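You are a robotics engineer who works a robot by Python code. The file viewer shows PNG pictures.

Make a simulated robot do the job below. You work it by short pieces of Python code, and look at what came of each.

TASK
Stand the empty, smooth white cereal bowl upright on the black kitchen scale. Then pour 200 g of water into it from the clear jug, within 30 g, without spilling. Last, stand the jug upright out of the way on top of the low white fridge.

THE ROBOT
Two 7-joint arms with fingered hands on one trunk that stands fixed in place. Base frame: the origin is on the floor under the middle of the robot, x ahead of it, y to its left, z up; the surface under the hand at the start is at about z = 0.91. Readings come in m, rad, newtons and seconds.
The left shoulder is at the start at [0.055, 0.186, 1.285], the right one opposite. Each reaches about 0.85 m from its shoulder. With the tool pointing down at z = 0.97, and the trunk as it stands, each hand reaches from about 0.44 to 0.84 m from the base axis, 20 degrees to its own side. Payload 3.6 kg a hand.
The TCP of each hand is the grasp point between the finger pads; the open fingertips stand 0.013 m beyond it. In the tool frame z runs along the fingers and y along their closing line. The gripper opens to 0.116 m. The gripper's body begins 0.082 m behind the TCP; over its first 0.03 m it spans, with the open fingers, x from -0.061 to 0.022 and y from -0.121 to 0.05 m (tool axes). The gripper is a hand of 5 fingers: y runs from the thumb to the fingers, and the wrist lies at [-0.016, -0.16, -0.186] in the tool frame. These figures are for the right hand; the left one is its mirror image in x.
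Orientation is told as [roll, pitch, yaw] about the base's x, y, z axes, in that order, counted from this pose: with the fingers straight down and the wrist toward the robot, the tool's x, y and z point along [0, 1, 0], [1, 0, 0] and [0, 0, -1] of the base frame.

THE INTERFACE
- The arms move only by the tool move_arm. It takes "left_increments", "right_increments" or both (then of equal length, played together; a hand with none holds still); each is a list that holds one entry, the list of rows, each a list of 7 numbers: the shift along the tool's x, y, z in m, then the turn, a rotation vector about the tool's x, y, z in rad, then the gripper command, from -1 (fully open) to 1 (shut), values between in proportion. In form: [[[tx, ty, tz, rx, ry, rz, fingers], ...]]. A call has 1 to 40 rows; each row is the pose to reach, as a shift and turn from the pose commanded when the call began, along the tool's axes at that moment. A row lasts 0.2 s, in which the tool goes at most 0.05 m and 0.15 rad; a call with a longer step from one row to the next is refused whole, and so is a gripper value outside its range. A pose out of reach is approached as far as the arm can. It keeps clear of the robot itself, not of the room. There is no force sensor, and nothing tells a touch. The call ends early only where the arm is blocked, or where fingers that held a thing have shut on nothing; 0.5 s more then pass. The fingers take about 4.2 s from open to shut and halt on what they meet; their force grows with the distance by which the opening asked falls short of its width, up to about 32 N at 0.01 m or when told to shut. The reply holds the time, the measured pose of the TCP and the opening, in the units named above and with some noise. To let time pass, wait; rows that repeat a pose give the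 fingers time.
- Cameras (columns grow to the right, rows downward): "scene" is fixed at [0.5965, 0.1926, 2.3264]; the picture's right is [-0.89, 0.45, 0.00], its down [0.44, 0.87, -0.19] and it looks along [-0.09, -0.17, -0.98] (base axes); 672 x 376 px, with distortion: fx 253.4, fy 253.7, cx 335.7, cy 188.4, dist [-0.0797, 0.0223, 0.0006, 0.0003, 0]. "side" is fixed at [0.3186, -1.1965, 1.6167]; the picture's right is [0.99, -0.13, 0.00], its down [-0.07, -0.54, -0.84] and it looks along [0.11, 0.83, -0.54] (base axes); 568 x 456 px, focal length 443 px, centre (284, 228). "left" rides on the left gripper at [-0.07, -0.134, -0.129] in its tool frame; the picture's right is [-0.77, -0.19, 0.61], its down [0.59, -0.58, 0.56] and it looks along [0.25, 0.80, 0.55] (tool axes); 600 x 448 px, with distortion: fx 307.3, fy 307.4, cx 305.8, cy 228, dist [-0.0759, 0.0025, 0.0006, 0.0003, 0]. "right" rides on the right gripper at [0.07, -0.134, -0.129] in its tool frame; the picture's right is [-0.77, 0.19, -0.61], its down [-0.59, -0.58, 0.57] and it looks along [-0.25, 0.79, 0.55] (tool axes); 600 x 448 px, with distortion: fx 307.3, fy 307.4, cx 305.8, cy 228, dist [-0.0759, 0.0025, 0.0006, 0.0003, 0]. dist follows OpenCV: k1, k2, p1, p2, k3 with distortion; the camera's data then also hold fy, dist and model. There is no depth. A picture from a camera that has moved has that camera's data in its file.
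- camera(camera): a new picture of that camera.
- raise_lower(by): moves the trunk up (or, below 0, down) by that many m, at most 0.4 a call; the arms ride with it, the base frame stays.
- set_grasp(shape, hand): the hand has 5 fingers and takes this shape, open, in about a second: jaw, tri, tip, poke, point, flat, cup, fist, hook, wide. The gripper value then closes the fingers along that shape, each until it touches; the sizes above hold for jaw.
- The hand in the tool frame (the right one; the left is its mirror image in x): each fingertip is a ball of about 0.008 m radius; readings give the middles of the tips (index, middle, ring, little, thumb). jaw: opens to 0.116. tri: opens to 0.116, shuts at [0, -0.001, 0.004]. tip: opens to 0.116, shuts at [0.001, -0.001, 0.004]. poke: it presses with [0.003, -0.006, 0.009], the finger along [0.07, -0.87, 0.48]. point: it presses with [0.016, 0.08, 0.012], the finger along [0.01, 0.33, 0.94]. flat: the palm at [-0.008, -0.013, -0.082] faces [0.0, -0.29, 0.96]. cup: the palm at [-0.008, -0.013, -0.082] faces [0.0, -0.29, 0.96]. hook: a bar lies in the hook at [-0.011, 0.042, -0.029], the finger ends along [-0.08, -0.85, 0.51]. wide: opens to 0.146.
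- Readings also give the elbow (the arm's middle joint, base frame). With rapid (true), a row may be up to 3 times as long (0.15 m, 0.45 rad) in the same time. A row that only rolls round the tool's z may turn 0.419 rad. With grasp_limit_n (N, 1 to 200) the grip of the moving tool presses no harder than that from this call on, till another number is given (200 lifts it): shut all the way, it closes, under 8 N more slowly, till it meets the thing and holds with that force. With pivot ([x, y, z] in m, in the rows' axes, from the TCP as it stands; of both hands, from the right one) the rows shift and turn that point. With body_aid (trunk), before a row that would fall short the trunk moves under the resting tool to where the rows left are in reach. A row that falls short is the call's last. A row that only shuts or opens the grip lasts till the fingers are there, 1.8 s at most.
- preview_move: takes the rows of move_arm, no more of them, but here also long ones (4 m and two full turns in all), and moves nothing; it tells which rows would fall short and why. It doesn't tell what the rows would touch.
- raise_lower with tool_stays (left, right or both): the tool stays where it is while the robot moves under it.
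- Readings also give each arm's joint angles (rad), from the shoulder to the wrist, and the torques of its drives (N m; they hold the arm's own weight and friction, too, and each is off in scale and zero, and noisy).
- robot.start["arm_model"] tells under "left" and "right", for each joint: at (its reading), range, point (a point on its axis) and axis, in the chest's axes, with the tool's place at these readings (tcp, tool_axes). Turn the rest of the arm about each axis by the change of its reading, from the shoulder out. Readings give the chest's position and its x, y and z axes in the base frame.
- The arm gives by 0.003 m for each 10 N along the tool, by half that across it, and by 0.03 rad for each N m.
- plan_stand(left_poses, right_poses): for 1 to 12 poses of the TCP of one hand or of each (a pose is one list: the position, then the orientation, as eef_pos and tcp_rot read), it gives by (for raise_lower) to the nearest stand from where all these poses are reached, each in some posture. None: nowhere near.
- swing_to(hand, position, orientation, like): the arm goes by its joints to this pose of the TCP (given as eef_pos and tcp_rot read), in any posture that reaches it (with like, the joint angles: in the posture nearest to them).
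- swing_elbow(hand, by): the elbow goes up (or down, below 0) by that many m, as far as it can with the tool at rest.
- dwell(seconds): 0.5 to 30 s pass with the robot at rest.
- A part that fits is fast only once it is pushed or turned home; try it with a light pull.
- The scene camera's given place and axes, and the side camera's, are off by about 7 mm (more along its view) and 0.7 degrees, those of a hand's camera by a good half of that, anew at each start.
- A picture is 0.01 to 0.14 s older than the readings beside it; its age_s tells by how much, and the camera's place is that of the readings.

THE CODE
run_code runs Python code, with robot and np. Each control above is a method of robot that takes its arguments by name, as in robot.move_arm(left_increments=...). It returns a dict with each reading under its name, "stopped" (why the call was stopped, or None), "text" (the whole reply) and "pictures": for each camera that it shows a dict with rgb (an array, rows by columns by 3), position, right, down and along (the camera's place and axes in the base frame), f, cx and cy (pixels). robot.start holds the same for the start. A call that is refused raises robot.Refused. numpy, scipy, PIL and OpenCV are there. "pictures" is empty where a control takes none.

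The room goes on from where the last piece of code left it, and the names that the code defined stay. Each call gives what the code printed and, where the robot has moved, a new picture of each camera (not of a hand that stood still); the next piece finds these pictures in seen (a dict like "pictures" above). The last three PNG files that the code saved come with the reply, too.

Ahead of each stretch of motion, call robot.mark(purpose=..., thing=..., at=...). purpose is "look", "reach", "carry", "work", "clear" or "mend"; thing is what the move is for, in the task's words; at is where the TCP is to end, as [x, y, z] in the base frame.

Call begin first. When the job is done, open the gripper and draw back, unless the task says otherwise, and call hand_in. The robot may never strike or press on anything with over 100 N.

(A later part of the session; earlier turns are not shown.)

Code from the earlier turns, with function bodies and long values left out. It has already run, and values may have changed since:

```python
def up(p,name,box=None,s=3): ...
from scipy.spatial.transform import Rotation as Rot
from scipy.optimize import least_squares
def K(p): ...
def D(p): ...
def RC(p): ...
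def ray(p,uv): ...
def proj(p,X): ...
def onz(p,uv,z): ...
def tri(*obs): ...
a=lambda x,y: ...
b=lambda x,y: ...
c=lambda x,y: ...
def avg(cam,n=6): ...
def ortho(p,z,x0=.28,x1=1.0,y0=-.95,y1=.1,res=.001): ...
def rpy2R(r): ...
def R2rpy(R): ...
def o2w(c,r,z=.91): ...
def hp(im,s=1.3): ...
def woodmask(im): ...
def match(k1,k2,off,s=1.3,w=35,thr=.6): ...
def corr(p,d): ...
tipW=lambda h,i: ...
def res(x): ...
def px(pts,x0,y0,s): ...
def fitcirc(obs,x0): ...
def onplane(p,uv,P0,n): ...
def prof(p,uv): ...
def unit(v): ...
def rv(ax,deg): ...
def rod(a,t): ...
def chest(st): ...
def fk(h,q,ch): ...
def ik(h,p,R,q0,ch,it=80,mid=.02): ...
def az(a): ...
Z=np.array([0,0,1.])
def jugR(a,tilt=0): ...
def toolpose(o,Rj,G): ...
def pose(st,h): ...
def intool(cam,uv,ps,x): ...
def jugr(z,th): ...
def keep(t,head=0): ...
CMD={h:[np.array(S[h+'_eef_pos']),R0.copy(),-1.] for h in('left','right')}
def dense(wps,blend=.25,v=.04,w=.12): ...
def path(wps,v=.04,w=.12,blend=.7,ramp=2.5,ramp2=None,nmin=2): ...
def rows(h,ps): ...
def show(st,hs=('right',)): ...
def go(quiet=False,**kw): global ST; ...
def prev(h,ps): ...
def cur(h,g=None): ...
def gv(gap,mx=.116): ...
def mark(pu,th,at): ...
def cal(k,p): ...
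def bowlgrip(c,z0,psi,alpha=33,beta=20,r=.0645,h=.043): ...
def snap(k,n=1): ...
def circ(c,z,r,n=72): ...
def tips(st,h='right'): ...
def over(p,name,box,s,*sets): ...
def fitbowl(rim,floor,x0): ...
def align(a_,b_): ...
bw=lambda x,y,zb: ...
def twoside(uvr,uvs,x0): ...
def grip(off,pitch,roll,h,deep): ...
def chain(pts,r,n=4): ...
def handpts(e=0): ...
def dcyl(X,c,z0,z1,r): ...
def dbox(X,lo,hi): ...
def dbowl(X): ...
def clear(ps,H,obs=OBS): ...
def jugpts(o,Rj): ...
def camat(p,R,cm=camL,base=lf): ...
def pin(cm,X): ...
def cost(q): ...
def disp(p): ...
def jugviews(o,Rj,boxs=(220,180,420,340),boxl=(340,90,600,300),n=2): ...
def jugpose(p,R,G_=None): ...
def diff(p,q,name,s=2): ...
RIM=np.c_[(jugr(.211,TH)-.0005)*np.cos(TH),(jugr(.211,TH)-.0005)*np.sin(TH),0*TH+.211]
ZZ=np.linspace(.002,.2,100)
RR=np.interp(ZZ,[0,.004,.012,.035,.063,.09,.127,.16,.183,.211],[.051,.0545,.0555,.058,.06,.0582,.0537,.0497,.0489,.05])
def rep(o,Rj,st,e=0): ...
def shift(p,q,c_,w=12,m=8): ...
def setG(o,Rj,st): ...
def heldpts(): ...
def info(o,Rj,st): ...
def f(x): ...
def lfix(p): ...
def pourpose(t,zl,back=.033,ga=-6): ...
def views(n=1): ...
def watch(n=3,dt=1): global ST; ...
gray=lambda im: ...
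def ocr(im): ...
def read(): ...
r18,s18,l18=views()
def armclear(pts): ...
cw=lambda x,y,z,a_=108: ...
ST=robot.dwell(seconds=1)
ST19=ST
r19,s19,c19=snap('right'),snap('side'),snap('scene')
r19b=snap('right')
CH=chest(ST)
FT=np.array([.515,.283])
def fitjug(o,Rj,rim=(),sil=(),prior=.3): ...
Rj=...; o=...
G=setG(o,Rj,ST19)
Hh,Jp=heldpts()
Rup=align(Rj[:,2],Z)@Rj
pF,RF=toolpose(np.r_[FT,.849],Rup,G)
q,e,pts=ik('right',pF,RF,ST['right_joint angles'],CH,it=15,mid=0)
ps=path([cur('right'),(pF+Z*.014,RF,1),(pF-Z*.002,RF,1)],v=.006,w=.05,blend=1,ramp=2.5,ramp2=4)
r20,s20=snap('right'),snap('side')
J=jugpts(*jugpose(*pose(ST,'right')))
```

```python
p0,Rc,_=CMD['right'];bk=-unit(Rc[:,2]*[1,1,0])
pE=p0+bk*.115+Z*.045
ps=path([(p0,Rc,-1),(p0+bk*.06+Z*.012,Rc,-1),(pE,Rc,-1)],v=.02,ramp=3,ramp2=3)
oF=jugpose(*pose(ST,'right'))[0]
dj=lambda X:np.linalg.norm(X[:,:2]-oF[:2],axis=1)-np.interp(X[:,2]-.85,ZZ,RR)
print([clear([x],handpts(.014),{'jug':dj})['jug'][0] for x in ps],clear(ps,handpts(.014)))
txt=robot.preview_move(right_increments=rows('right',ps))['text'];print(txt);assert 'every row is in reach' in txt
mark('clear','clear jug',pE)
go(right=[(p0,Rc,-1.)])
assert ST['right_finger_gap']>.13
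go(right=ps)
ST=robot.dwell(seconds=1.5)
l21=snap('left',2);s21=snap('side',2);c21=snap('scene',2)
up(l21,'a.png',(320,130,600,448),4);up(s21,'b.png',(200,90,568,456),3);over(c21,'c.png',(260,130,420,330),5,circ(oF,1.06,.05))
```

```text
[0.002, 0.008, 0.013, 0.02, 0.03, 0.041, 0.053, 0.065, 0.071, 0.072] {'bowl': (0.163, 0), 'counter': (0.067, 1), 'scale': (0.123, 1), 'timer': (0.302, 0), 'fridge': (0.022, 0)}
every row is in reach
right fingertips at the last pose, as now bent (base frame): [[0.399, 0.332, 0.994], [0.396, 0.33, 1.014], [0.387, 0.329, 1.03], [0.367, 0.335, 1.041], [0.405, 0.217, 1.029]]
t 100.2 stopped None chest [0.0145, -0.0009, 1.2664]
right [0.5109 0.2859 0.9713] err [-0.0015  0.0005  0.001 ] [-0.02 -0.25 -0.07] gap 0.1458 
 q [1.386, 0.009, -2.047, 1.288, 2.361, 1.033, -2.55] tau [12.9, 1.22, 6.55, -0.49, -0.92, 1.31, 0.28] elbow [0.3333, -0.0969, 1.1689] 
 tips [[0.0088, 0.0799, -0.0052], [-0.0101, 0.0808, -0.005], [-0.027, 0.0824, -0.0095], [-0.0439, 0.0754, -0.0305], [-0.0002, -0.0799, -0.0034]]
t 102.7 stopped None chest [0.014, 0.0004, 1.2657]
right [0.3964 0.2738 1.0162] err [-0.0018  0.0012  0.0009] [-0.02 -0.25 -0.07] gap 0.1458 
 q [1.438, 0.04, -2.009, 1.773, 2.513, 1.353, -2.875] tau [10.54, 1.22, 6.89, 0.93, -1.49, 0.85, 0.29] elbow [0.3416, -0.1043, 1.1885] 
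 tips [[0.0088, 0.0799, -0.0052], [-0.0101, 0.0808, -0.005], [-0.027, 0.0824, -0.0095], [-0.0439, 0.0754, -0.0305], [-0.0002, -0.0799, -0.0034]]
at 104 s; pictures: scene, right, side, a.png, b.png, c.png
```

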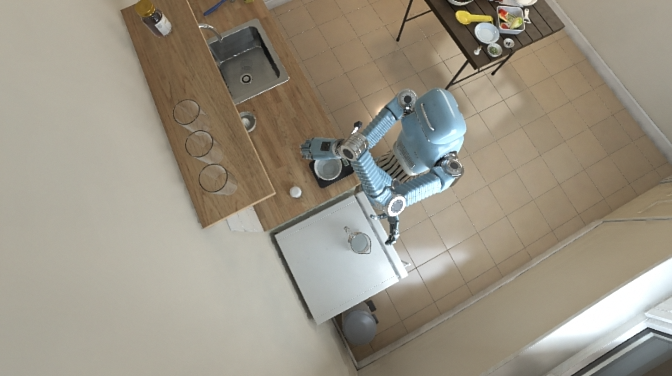

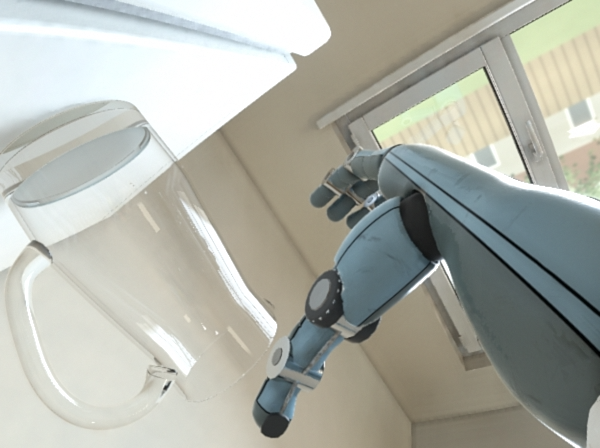

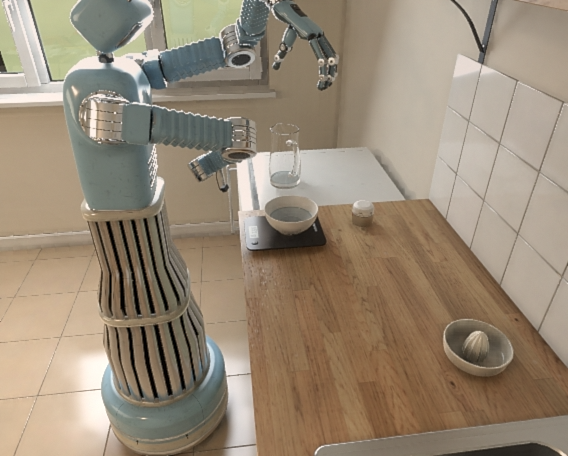

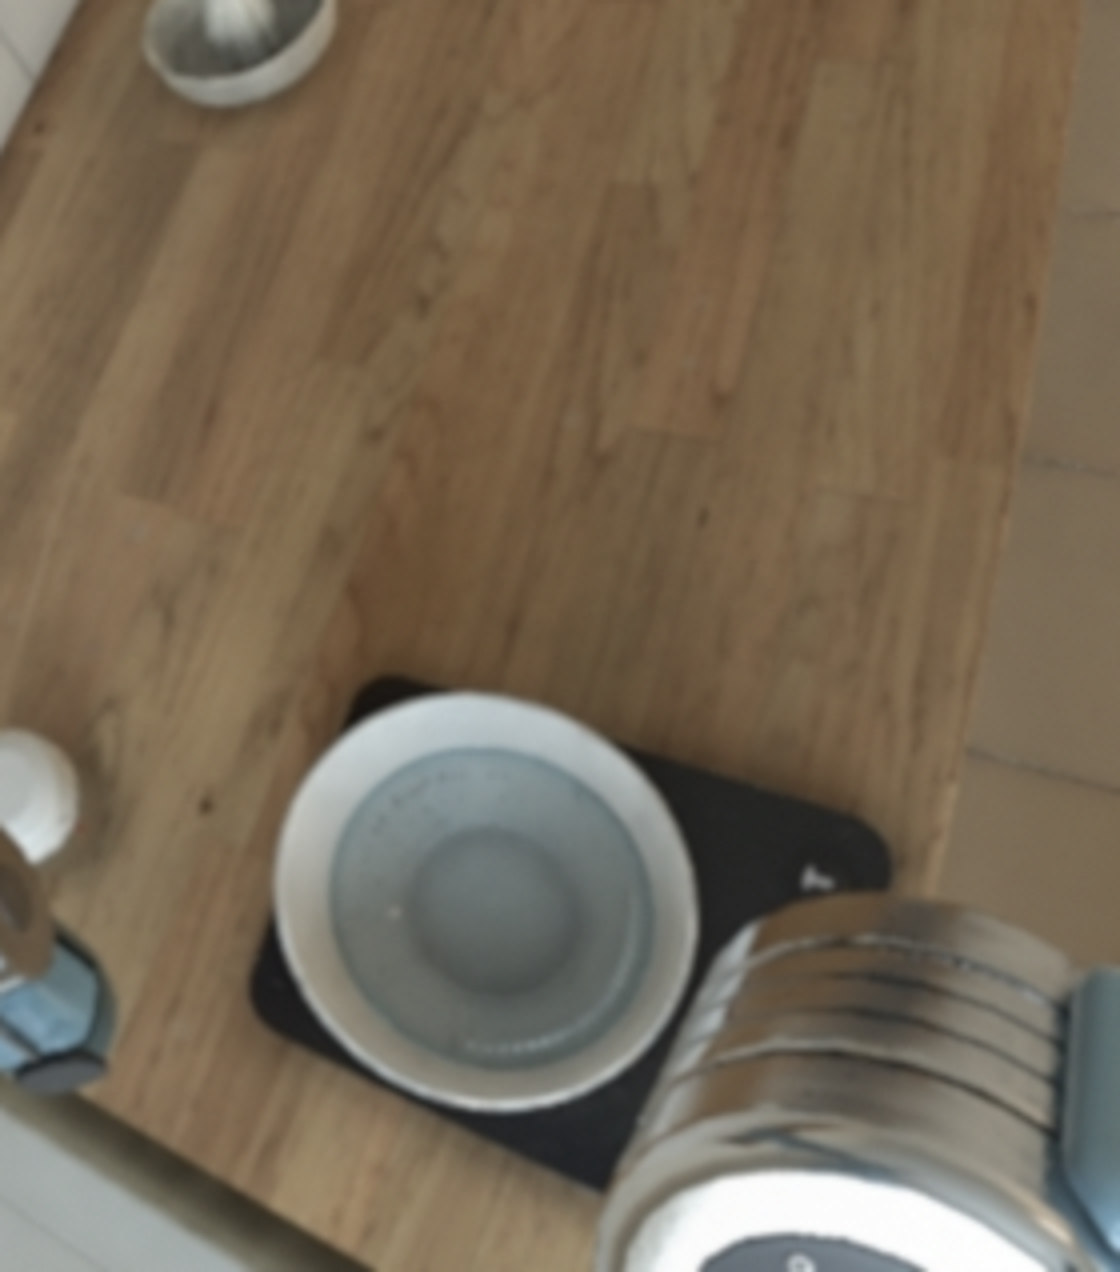

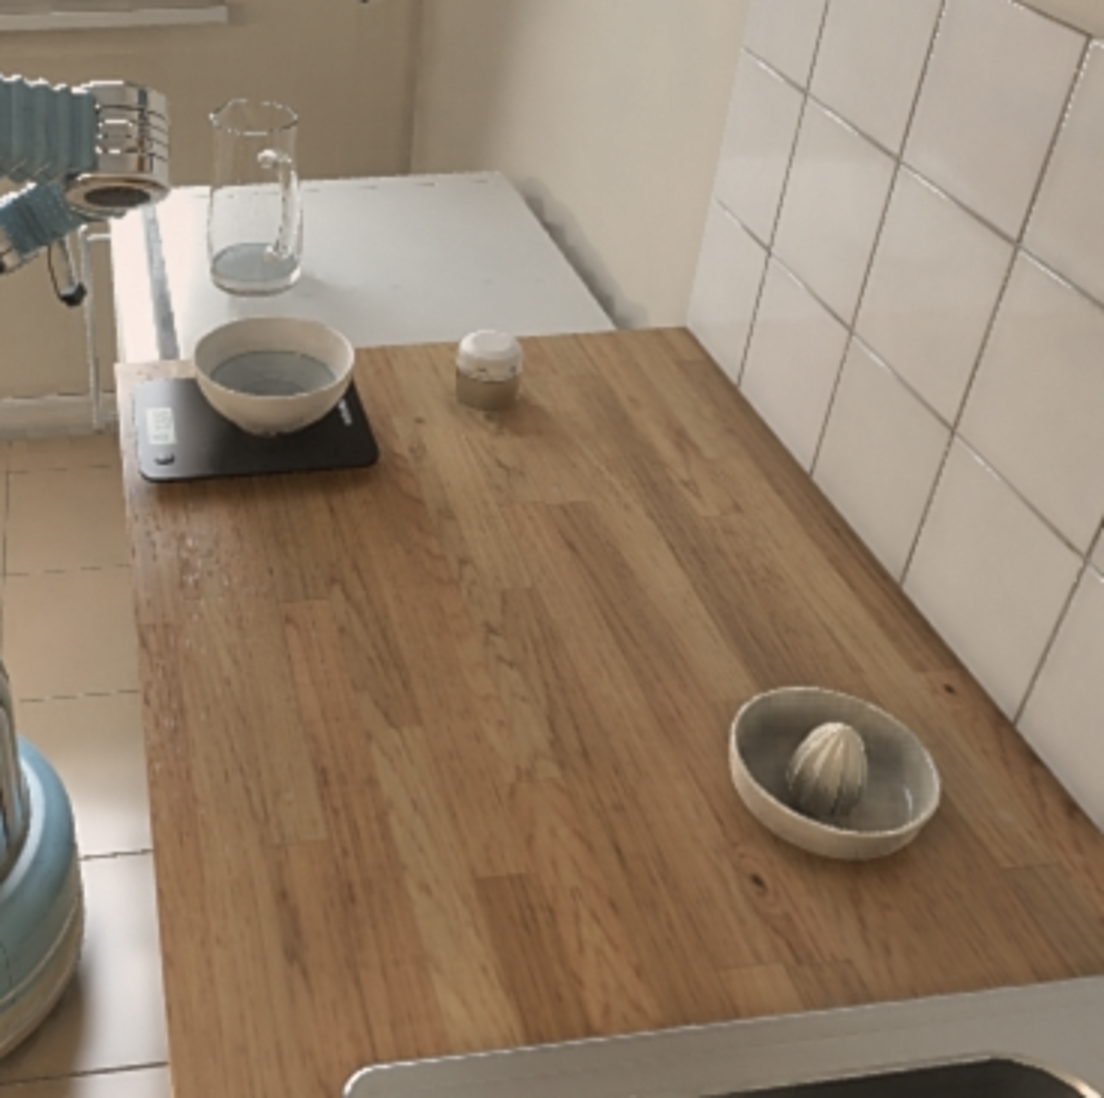

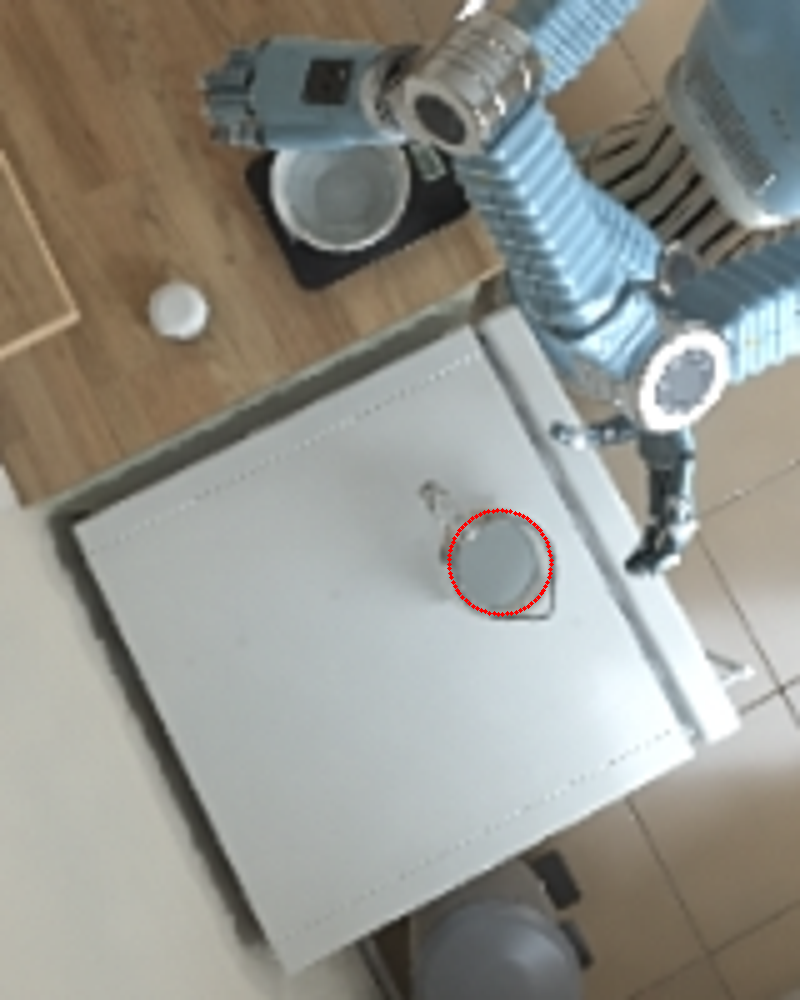

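Request:
hand_in()

```text
Handed in.
```

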